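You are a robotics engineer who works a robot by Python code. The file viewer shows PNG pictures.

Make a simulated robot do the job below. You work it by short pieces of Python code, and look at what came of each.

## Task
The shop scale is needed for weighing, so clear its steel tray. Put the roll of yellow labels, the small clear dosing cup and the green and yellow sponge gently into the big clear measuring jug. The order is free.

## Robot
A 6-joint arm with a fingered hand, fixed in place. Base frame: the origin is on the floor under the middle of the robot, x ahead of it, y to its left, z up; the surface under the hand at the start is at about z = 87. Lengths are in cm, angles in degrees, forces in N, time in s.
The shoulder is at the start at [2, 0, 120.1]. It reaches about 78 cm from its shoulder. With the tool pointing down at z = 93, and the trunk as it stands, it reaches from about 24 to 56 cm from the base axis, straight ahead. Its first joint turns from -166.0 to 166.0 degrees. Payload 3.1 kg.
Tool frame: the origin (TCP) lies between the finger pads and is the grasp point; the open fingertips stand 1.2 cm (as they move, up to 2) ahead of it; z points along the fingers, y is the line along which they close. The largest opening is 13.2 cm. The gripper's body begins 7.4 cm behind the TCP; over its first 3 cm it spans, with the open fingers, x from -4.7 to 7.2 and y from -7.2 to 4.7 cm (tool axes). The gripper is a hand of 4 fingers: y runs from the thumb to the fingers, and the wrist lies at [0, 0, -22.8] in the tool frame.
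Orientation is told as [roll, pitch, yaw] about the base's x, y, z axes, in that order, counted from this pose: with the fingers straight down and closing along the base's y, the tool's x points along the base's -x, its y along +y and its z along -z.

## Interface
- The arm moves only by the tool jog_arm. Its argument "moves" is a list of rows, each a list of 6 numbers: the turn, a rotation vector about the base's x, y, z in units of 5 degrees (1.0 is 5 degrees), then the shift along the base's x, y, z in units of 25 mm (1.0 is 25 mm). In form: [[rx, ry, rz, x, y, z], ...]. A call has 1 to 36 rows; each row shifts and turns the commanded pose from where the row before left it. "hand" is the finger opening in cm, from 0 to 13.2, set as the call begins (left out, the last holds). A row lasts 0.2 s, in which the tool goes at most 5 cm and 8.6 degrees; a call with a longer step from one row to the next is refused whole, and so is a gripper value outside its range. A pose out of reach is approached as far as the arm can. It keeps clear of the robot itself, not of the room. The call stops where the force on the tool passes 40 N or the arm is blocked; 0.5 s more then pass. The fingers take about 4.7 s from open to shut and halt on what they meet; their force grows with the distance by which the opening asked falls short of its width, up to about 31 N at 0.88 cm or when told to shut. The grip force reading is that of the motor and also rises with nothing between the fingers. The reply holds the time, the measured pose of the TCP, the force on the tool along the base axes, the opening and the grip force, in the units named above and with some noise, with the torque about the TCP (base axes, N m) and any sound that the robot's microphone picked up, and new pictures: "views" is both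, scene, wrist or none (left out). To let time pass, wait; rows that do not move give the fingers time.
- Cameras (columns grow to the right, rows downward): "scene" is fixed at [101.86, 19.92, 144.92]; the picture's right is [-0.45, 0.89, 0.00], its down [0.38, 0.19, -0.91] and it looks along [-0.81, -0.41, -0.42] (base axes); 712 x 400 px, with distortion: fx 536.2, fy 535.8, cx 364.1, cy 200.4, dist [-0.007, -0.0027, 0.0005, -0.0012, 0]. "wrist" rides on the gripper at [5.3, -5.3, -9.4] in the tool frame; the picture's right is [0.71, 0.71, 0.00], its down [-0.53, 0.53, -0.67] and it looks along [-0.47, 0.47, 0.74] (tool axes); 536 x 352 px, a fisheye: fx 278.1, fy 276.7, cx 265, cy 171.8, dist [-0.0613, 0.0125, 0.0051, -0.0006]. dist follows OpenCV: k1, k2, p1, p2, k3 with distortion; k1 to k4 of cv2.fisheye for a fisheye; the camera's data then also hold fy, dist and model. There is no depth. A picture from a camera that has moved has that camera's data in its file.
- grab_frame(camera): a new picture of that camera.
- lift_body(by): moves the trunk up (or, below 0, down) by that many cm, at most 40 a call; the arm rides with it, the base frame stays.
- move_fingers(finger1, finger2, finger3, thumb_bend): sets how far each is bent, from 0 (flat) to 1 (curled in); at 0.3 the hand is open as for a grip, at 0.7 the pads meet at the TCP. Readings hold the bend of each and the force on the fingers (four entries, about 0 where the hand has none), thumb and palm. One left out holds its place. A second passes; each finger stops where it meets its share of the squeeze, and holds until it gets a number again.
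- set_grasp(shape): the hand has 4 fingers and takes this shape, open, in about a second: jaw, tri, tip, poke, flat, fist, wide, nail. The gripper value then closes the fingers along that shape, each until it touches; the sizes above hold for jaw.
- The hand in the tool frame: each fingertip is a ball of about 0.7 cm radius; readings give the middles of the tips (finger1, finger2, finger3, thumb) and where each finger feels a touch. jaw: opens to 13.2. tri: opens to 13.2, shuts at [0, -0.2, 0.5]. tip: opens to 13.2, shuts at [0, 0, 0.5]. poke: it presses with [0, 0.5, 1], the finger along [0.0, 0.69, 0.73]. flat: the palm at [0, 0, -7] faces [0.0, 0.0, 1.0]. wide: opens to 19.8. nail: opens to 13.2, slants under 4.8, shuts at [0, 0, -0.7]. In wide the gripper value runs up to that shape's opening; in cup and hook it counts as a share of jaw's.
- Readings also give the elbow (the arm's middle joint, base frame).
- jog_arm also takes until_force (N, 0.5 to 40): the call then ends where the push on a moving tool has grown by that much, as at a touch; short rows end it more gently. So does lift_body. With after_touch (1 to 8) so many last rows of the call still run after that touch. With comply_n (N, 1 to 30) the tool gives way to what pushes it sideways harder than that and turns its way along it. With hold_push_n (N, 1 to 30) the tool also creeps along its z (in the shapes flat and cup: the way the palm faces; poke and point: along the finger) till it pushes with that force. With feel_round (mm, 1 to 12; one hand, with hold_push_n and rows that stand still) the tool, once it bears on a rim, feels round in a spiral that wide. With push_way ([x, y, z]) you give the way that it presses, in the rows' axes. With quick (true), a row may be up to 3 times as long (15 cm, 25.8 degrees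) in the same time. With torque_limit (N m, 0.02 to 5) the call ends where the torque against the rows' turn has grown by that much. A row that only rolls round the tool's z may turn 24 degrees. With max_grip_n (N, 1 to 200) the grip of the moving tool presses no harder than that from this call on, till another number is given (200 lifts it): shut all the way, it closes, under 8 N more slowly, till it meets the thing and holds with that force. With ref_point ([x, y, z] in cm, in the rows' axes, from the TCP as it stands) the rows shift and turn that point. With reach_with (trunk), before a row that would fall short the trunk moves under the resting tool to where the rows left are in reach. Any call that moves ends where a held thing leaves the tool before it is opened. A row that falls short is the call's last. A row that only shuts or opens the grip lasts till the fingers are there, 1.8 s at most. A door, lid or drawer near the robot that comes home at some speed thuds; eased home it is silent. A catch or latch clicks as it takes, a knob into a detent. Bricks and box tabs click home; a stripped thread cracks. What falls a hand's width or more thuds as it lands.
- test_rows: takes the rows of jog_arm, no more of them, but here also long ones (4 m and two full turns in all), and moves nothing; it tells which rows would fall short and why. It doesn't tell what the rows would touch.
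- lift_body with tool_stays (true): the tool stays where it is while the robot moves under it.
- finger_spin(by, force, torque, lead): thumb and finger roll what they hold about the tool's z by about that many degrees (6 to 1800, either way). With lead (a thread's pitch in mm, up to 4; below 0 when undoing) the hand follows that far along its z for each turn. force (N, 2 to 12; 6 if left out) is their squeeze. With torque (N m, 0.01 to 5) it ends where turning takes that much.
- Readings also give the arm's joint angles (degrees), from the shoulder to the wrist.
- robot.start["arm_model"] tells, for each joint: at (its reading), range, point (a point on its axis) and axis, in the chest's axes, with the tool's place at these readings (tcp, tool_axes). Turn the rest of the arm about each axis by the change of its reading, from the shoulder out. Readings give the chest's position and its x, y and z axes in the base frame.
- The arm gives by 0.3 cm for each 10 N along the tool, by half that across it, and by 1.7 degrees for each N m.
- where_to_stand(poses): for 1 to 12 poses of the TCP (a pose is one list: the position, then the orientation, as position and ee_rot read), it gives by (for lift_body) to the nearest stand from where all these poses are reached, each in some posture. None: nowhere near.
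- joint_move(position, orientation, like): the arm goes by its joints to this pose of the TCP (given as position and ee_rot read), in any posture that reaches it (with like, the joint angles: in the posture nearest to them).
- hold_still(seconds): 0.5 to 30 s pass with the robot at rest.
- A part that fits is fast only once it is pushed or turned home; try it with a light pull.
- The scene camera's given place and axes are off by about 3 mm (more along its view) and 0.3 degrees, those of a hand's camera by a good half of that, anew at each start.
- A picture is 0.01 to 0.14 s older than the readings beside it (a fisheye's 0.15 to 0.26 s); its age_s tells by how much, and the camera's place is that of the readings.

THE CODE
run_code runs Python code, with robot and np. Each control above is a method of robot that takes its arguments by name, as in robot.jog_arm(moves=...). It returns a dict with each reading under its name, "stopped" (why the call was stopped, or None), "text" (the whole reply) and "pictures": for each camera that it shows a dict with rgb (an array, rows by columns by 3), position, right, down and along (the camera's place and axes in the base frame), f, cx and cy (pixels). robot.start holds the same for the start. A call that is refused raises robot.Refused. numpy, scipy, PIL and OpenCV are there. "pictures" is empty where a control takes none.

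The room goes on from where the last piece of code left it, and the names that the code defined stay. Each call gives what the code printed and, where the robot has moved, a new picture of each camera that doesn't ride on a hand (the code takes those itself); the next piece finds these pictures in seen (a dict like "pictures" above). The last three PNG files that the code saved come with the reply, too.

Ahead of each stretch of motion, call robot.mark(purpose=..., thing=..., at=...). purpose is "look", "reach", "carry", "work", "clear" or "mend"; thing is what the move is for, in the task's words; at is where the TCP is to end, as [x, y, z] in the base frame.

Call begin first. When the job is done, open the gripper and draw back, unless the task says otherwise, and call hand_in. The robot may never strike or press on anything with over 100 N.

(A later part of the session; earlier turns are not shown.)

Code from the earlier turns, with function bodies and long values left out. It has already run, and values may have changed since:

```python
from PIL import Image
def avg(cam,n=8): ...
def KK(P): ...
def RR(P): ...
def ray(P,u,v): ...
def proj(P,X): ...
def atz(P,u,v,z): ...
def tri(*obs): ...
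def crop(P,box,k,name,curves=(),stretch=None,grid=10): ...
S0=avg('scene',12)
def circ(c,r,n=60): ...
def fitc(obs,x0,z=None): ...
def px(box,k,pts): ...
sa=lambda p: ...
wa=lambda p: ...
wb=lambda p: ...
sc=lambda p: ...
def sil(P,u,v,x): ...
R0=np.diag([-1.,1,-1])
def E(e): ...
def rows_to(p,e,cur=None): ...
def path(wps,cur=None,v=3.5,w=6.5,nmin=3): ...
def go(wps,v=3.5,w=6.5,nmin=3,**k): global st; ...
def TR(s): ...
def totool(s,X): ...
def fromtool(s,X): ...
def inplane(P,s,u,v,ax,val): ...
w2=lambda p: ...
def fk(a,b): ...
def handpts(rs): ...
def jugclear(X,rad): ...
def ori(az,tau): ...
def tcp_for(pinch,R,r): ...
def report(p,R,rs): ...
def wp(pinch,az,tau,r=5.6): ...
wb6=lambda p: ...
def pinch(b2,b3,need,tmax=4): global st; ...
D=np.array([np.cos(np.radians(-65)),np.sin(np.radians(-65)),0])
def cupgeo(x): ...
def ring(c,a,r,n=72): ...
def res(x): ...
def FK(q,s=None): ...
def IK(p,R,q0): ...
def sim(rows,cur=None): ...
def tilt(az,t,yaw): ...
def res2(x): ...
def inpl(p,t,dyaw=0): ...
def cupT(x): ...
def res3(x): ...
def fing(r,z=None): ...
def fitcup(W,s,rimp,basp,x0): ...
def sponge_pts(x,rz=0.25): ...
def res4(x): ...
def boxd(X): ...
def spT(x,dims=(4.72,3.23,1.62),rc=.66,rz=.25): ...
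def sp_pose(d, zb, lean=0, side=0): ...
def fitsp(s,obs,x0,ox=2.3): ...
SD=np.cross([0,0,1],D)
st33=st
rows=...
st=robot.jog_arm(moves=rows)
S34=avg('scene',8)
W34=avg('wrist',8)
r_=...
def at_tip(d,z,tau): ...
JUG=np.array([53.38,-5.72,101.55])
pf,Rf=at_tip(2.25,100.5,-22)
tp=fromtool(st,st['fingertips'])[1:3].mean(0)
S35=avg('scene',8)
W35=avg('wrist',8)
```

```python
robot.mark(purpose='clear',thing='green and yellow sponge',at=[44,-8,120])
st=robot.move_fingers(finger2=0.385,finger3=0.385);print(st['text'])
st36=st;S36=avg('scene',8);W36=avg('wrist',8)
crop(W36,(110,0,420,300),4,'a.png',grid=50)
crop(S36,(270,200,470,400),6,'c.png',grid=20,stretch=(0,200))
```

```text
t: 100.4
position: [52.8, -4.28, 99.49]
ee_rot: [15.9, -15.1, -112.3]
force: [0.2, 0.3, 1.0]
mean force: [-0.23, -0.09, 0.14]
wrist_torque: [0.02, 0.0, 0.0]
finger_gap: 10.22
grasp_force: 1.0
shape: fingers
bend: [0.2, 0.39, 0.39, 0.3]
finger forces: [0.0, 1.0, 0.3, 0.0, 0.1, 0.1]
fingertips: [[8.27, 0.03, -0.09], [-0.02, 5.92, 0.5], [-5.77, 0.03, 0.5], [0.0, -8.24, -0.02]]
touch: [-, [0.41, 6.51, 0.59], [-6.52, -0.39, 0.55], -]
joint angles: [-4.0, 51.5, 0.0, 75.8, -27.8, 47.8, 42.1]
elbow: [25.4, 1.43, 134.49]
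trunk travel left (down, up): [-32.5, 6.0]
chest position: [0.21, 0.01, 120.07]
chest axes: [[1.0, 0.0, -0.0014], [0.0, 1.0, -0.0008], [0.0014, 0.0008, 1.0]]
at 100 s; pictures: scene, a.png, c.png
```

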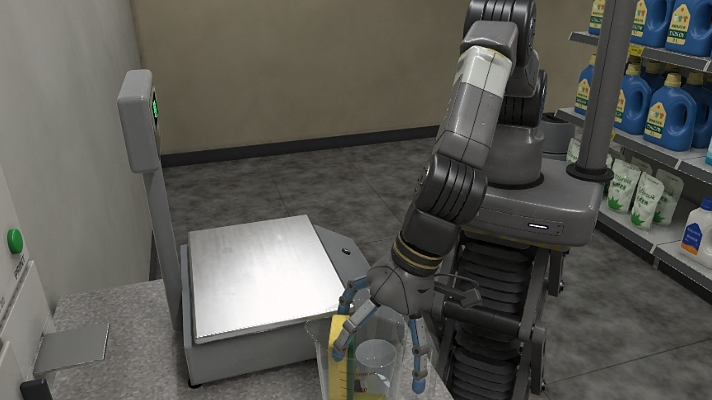

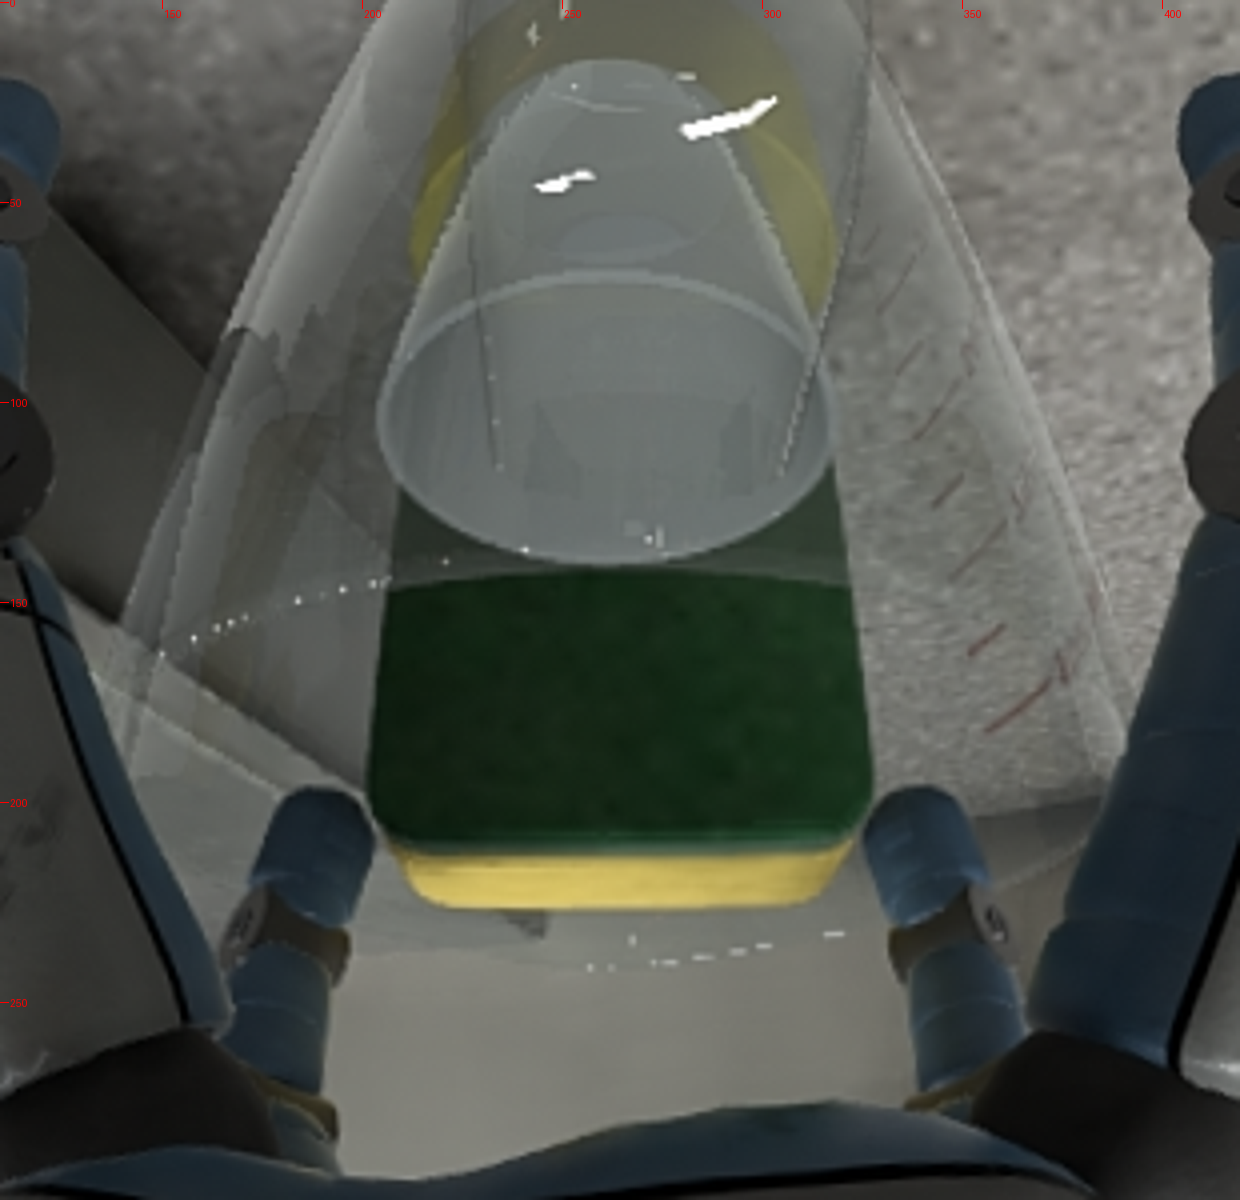

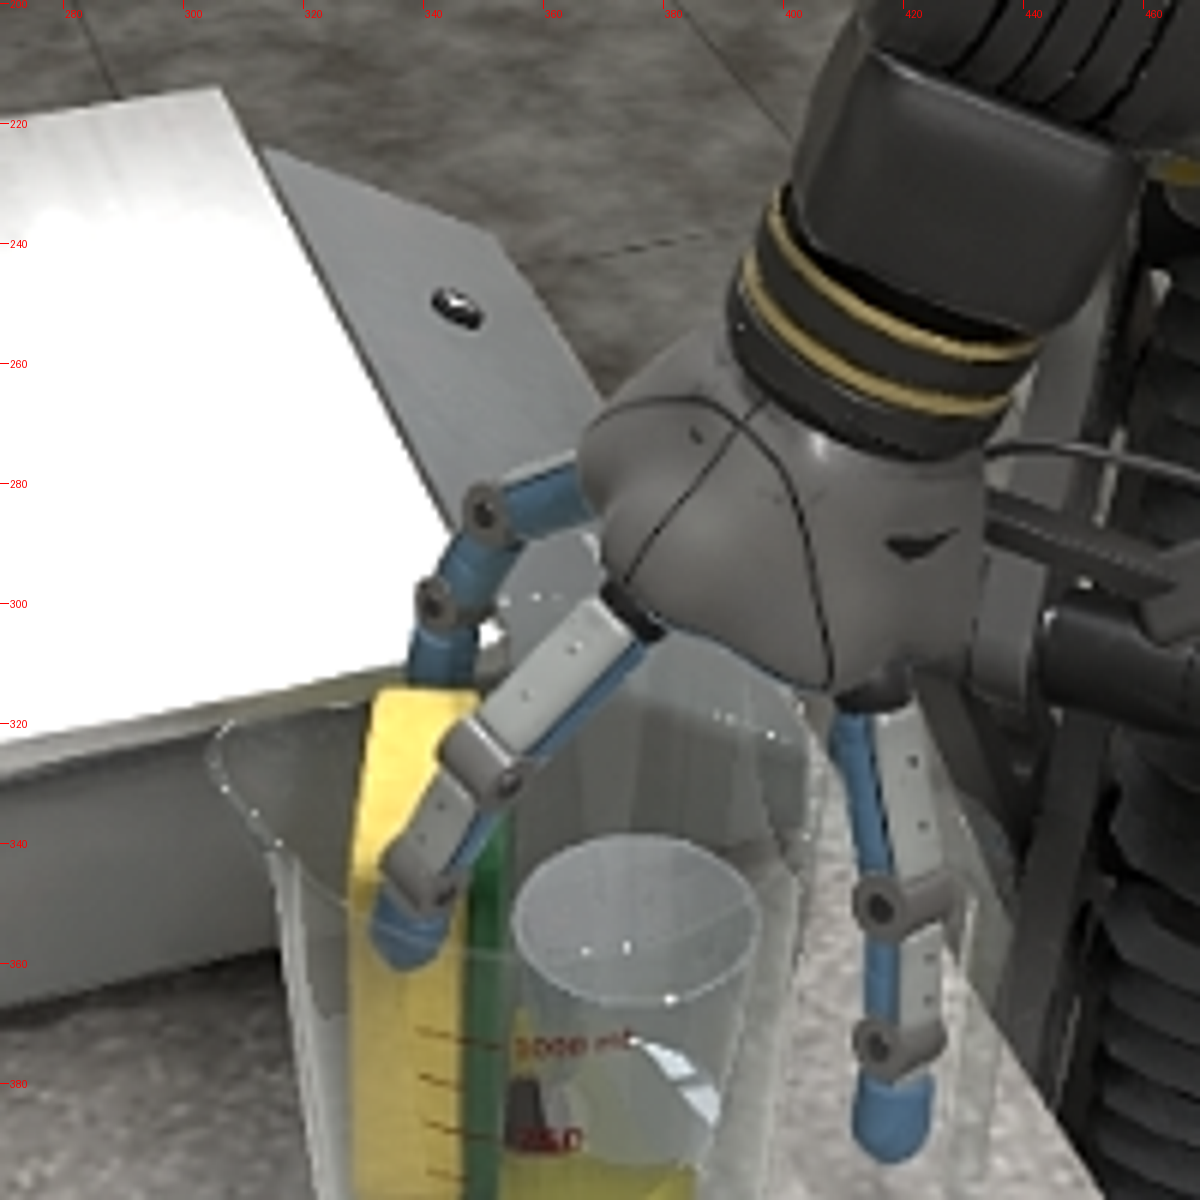

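```python
rows=[[0,0,0]+list(v/2.5) for v in [-.15*D+[0,0,.1],-.2*D+[0,0,.3],-.25*D+[0,0,.5],-.3*D+[0,0,.8],-.3*D+[0,0,.9],-.3*D+[0,0,.8]]]
st=robot.jog_arm(moves=rows);print(st['text'])
st37=st;S37=avg('scene',8);W37=avg('wrist',8)
crop(W37,(110,0,420,300),4,'a.png',grid=50)
crop(S37,(270,200,470,400),6,'c.png',grid=20,stretch=(0,200))
```

```text
t: 101.4
position: [52.51, -3.66, 100.53]
ee_rot: [15.9, -15.1, -112.2]
force: [-0.5, 0.2, -0.4]
wrist_torque: [0.02, -0.01, 0.0]
finger_gap: 10.22
grasp_force: 0.1
shape: fingers
bend: [0.2, 0.37, 0.38, 0.29]
finger forces: [0.0, 0.1, 0.1, 0.0, 0.0, 0.0]
fingertips: [[8.27, 0.03, -0.09], [0.08, 6.05, 0.57], [-5.84, -0.03, 0.41], [0.0, -8.24, -0.02]]
joint angles: [-4.7, 49.9, 0.0, 76.8, -27.5, 48.7, 42.4]
elbow: [25.31, 1.92, 135.11]
joints allow a turn about the tool's z of: [130.0, -210.0]
trunk travel left (down, up): [-32.5, 6.0]
chest position: [0.21, 0.01, 120.07]
chest axes: [[1.0, 0.0, -0.0014], [0.0, 1.0, -0.0008], [0.0014, 0.0008, 1.0]]
stopped in row 4: the held thing left the tool; the commanded pose is now the measured one
at 101 s; pictures: scene, a.png, c.png
```

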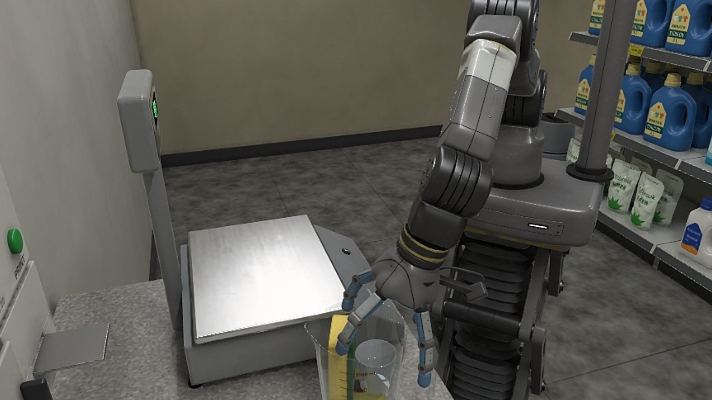

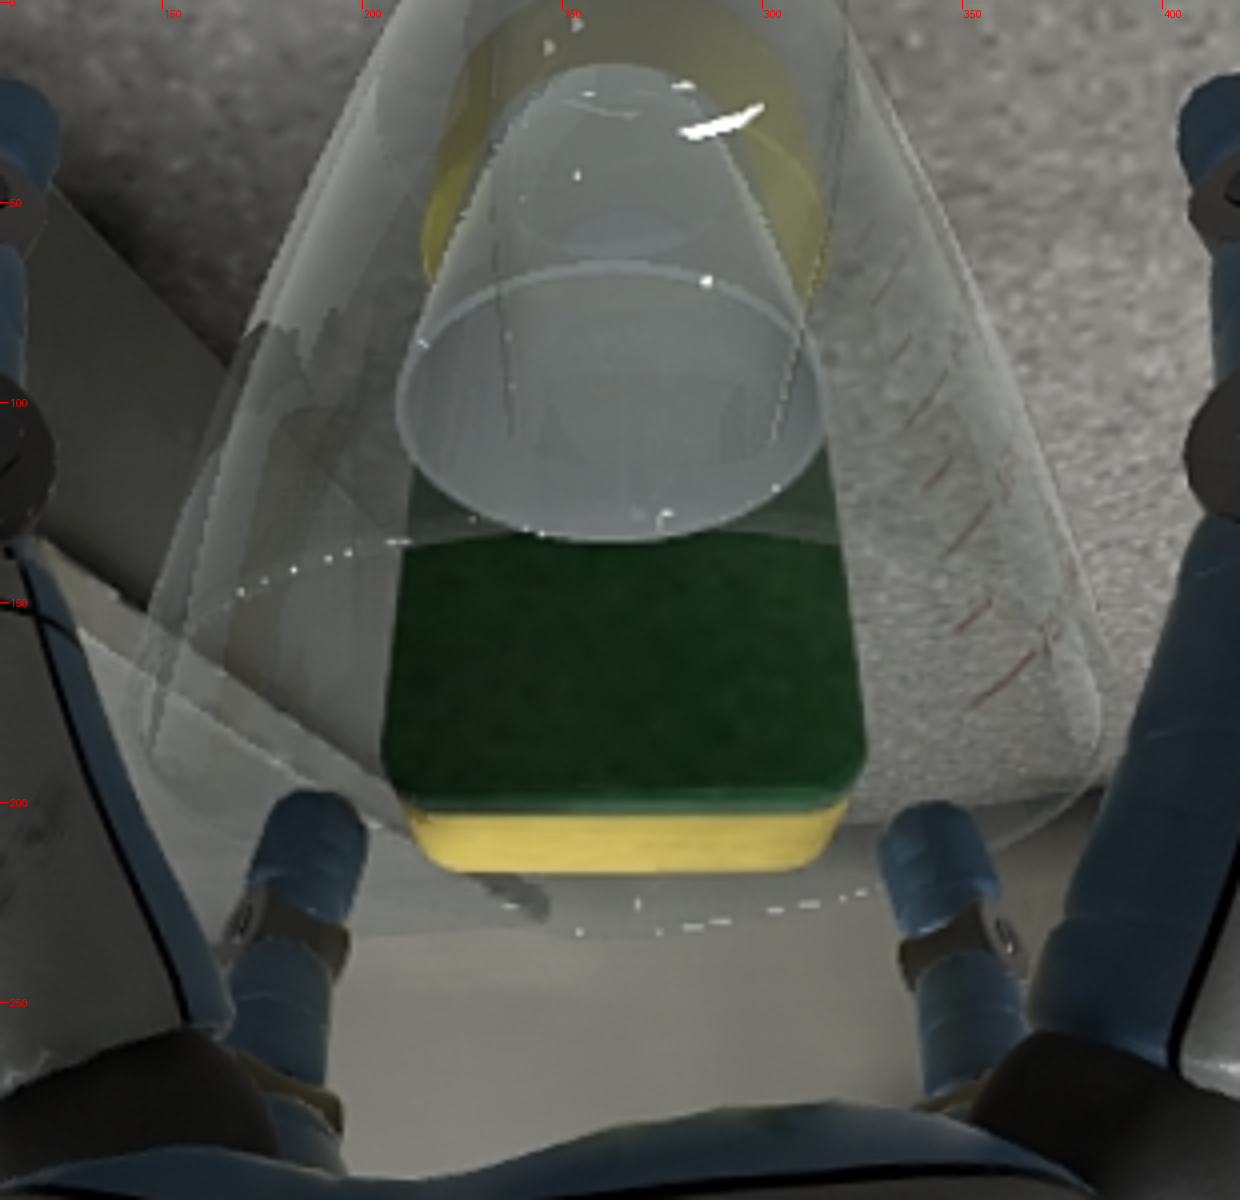

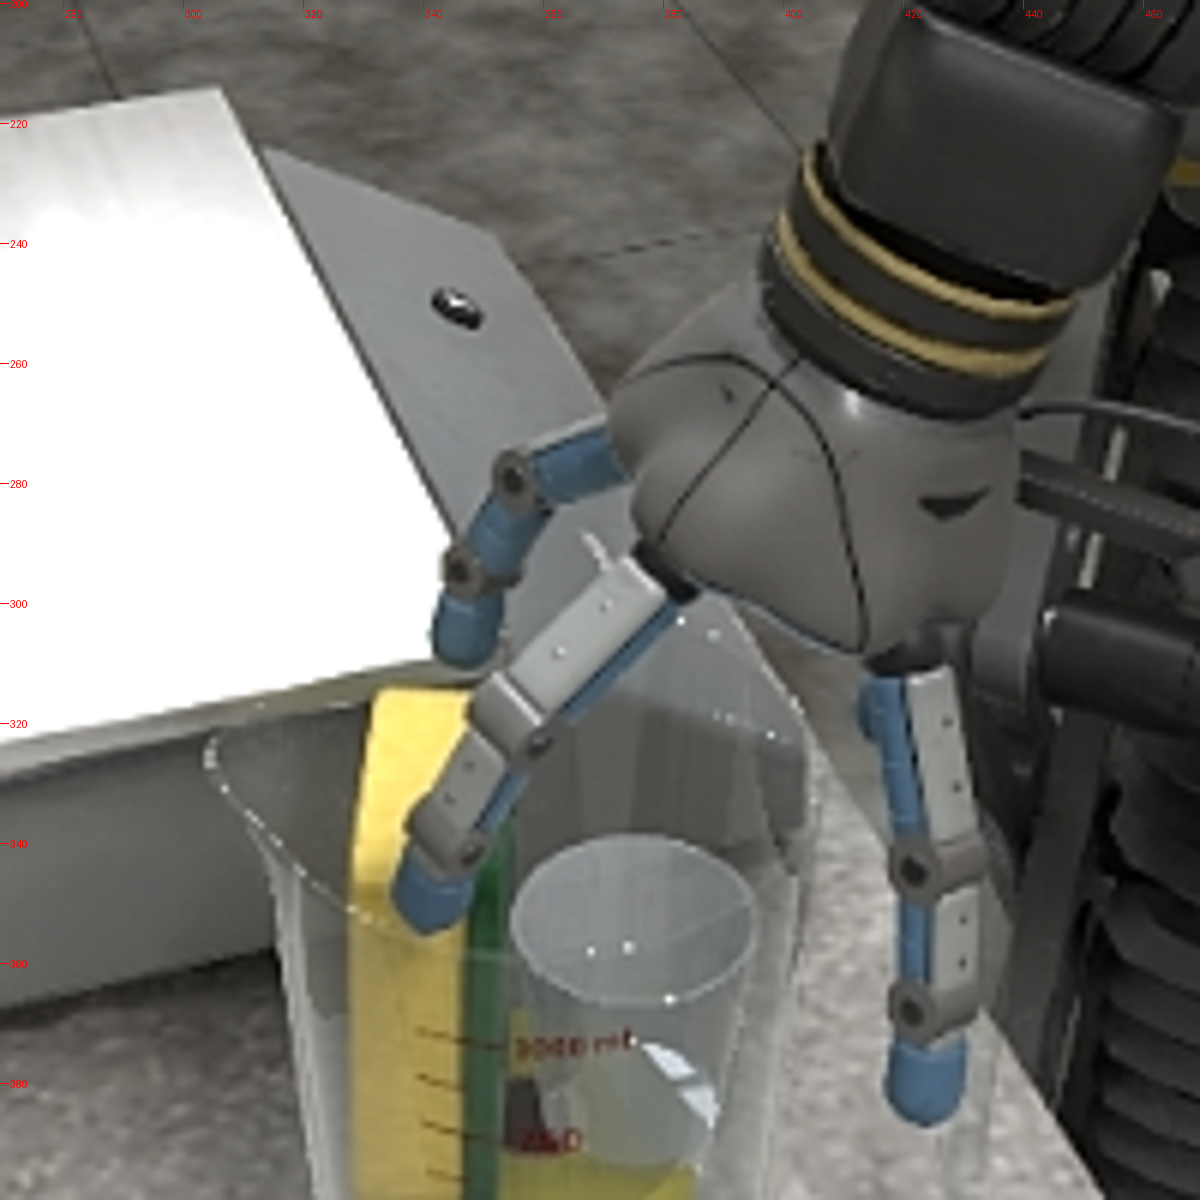

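```python
robot.mark(purpose='clear',thing='big clear measuring jug',at=[45,0,120])
go([(np.array(st['position'])-1.0*D+[0,0,5.5],ori(-65,-18))],v=2)
go([(np.array([50,-1.5,112]),ori(-62,-10)),(np.array([45,0,120]),ori(-58,0))],v=3,hand=13.2)
stE=st;SE=avg('scene',10);WE=avg('wrist',10)
crop(WE,(0,0,536,352),2,'a.png',grid=50)
crop(SE,(160,180,470,400),4,'c.png',grid=20)
Image.fromarray(np.clip(np.abs(SE['rgb']-S0['rgb'])*4,0,255).astype('uint8')).save('d.png')
```

```text
t: 102.7
position: [52.02, -2.79, 105.96]
ee_rot: [13.0, -12.8, -111.4]
force: [-0.7, 0.7, -0.1]
wrist_torque: [0.0, -0.02, 0.0]
finger_gap: 10.21
grasp_force: 0.0
shape: fingers
bend: [0.2, 0.38, 0.38, 0.3]
finger forces: [0.0, 0.0, 0.1, 0.0, 0.1, 0.0]
fingertips: [[8.27, 0.03, -0.09], [-0.02, 5.95, 0.54], [-5.84, -0.03, 0.41], [0.0, -8.24, -0.02]]
joint angles: [-4.2, 44.2, 0.0, 73.4, -20.0, 57.4, 34.4]
elbow: [23.52, 1.71, 137.64]
joints allow a turn about the tool's z of: [130.0, -200.0]
trunk travel left (down, up): [-32.5, 6.0]
chest position: [0.21, 0.01, 120.06]
chest axes: [[1.0, 0.0, -0.0014], [0.0, 1.0, -0.0008], [0.0014, 0.0008, 1.0]]
t: 104.5
position: [44.94, 0.12, 120.1]
ee_rot: [0.3, 0.2, -103.1]
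force: [-0.5, 0.4, 0.7]
wrist_torque: [-0.02, -0.03, -0.03]
finger_gap: 13.22
grasp_force: 0.0
shape: tip
bend: [0.07, 0.3, 0.09, 0.3]
finger forces: [0.0, 0.0, 0.0, 0.1, 0.0, 0.0]
fingertips: [[9.42, 0.0, -0.66], [0.0, 7.32, 0.59], [-9.18, 0.01, -0.41], [0.1, -7.26, 0.55]]
joint angles: [0.1, 27.1, 0.0, 70.5, 0.2, 82.0, 13.0]
elbow: [17.58, 0.16, 143.1]
joints allow a turn about the tool's z of: [160.0, -180.0]
trunk travel left (down, up): [-32.5, 6.0]
chest position: [0.06, 0.01, 120.02]
chest axes: [[1.0, 0.0, -0.0009], [0.0, 1.0, -0.0007], [0.0009, 0.0007, 1.0]]
at 105 s; pictures: scene, a.png, c.png, d.png
```

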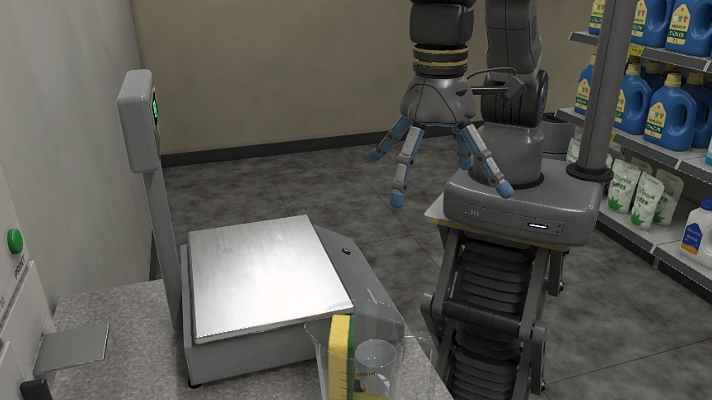

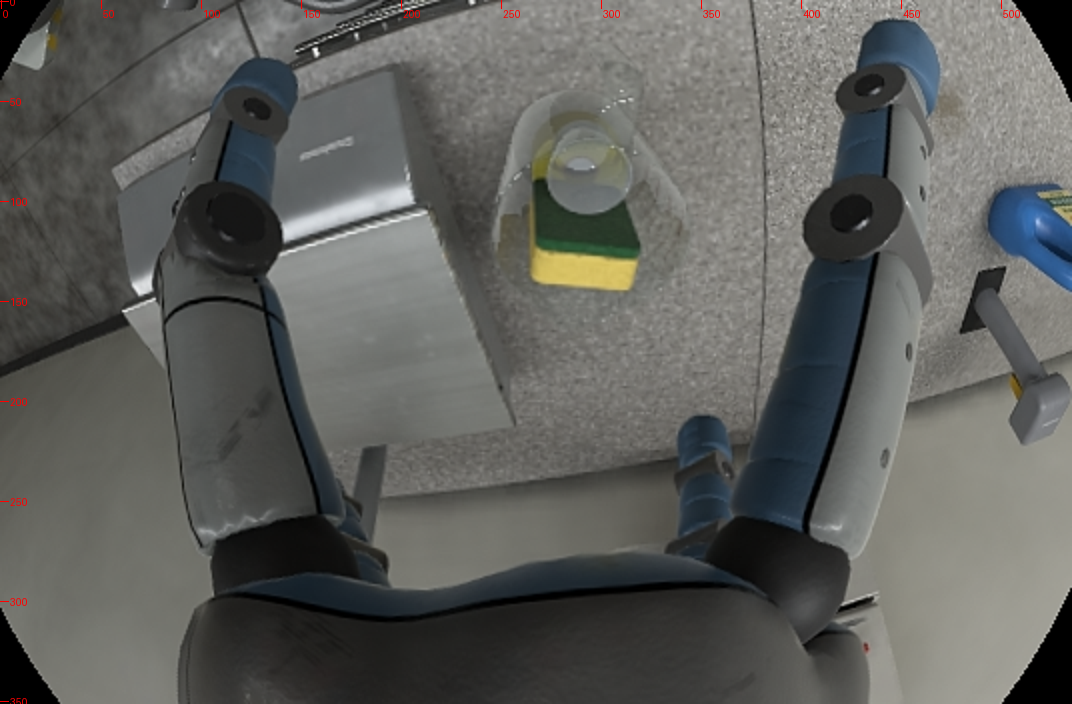

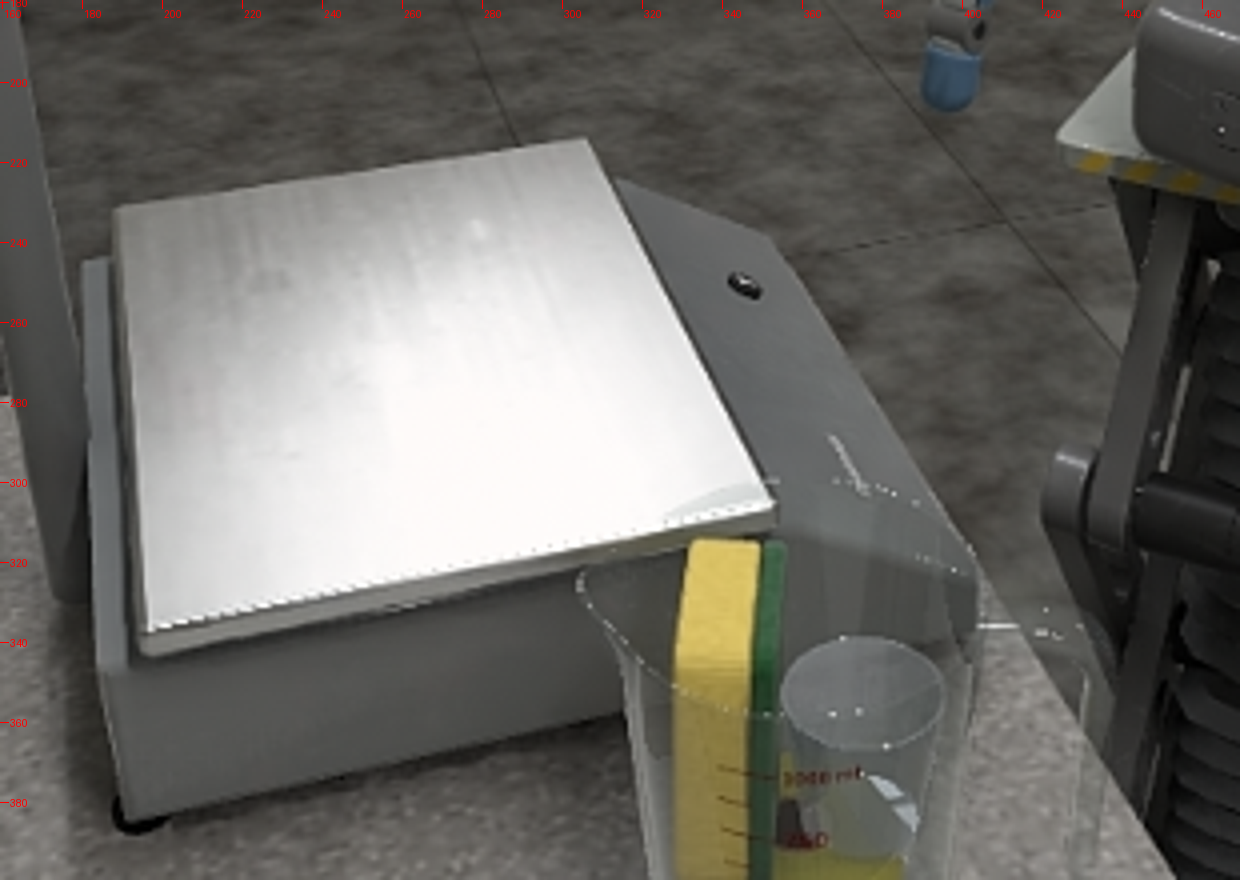

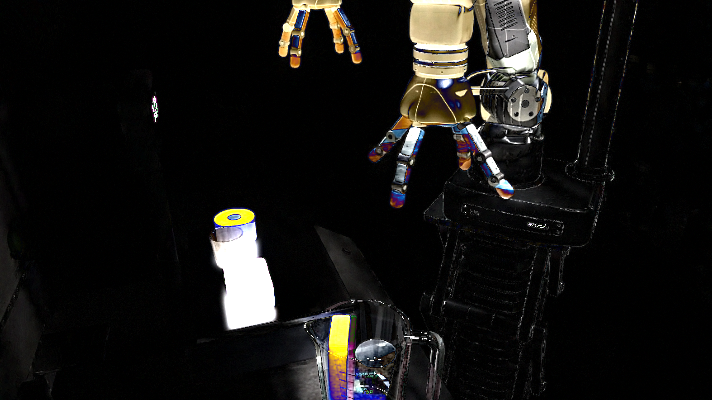

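Request:
hand_in()

```text
Handed in.
```

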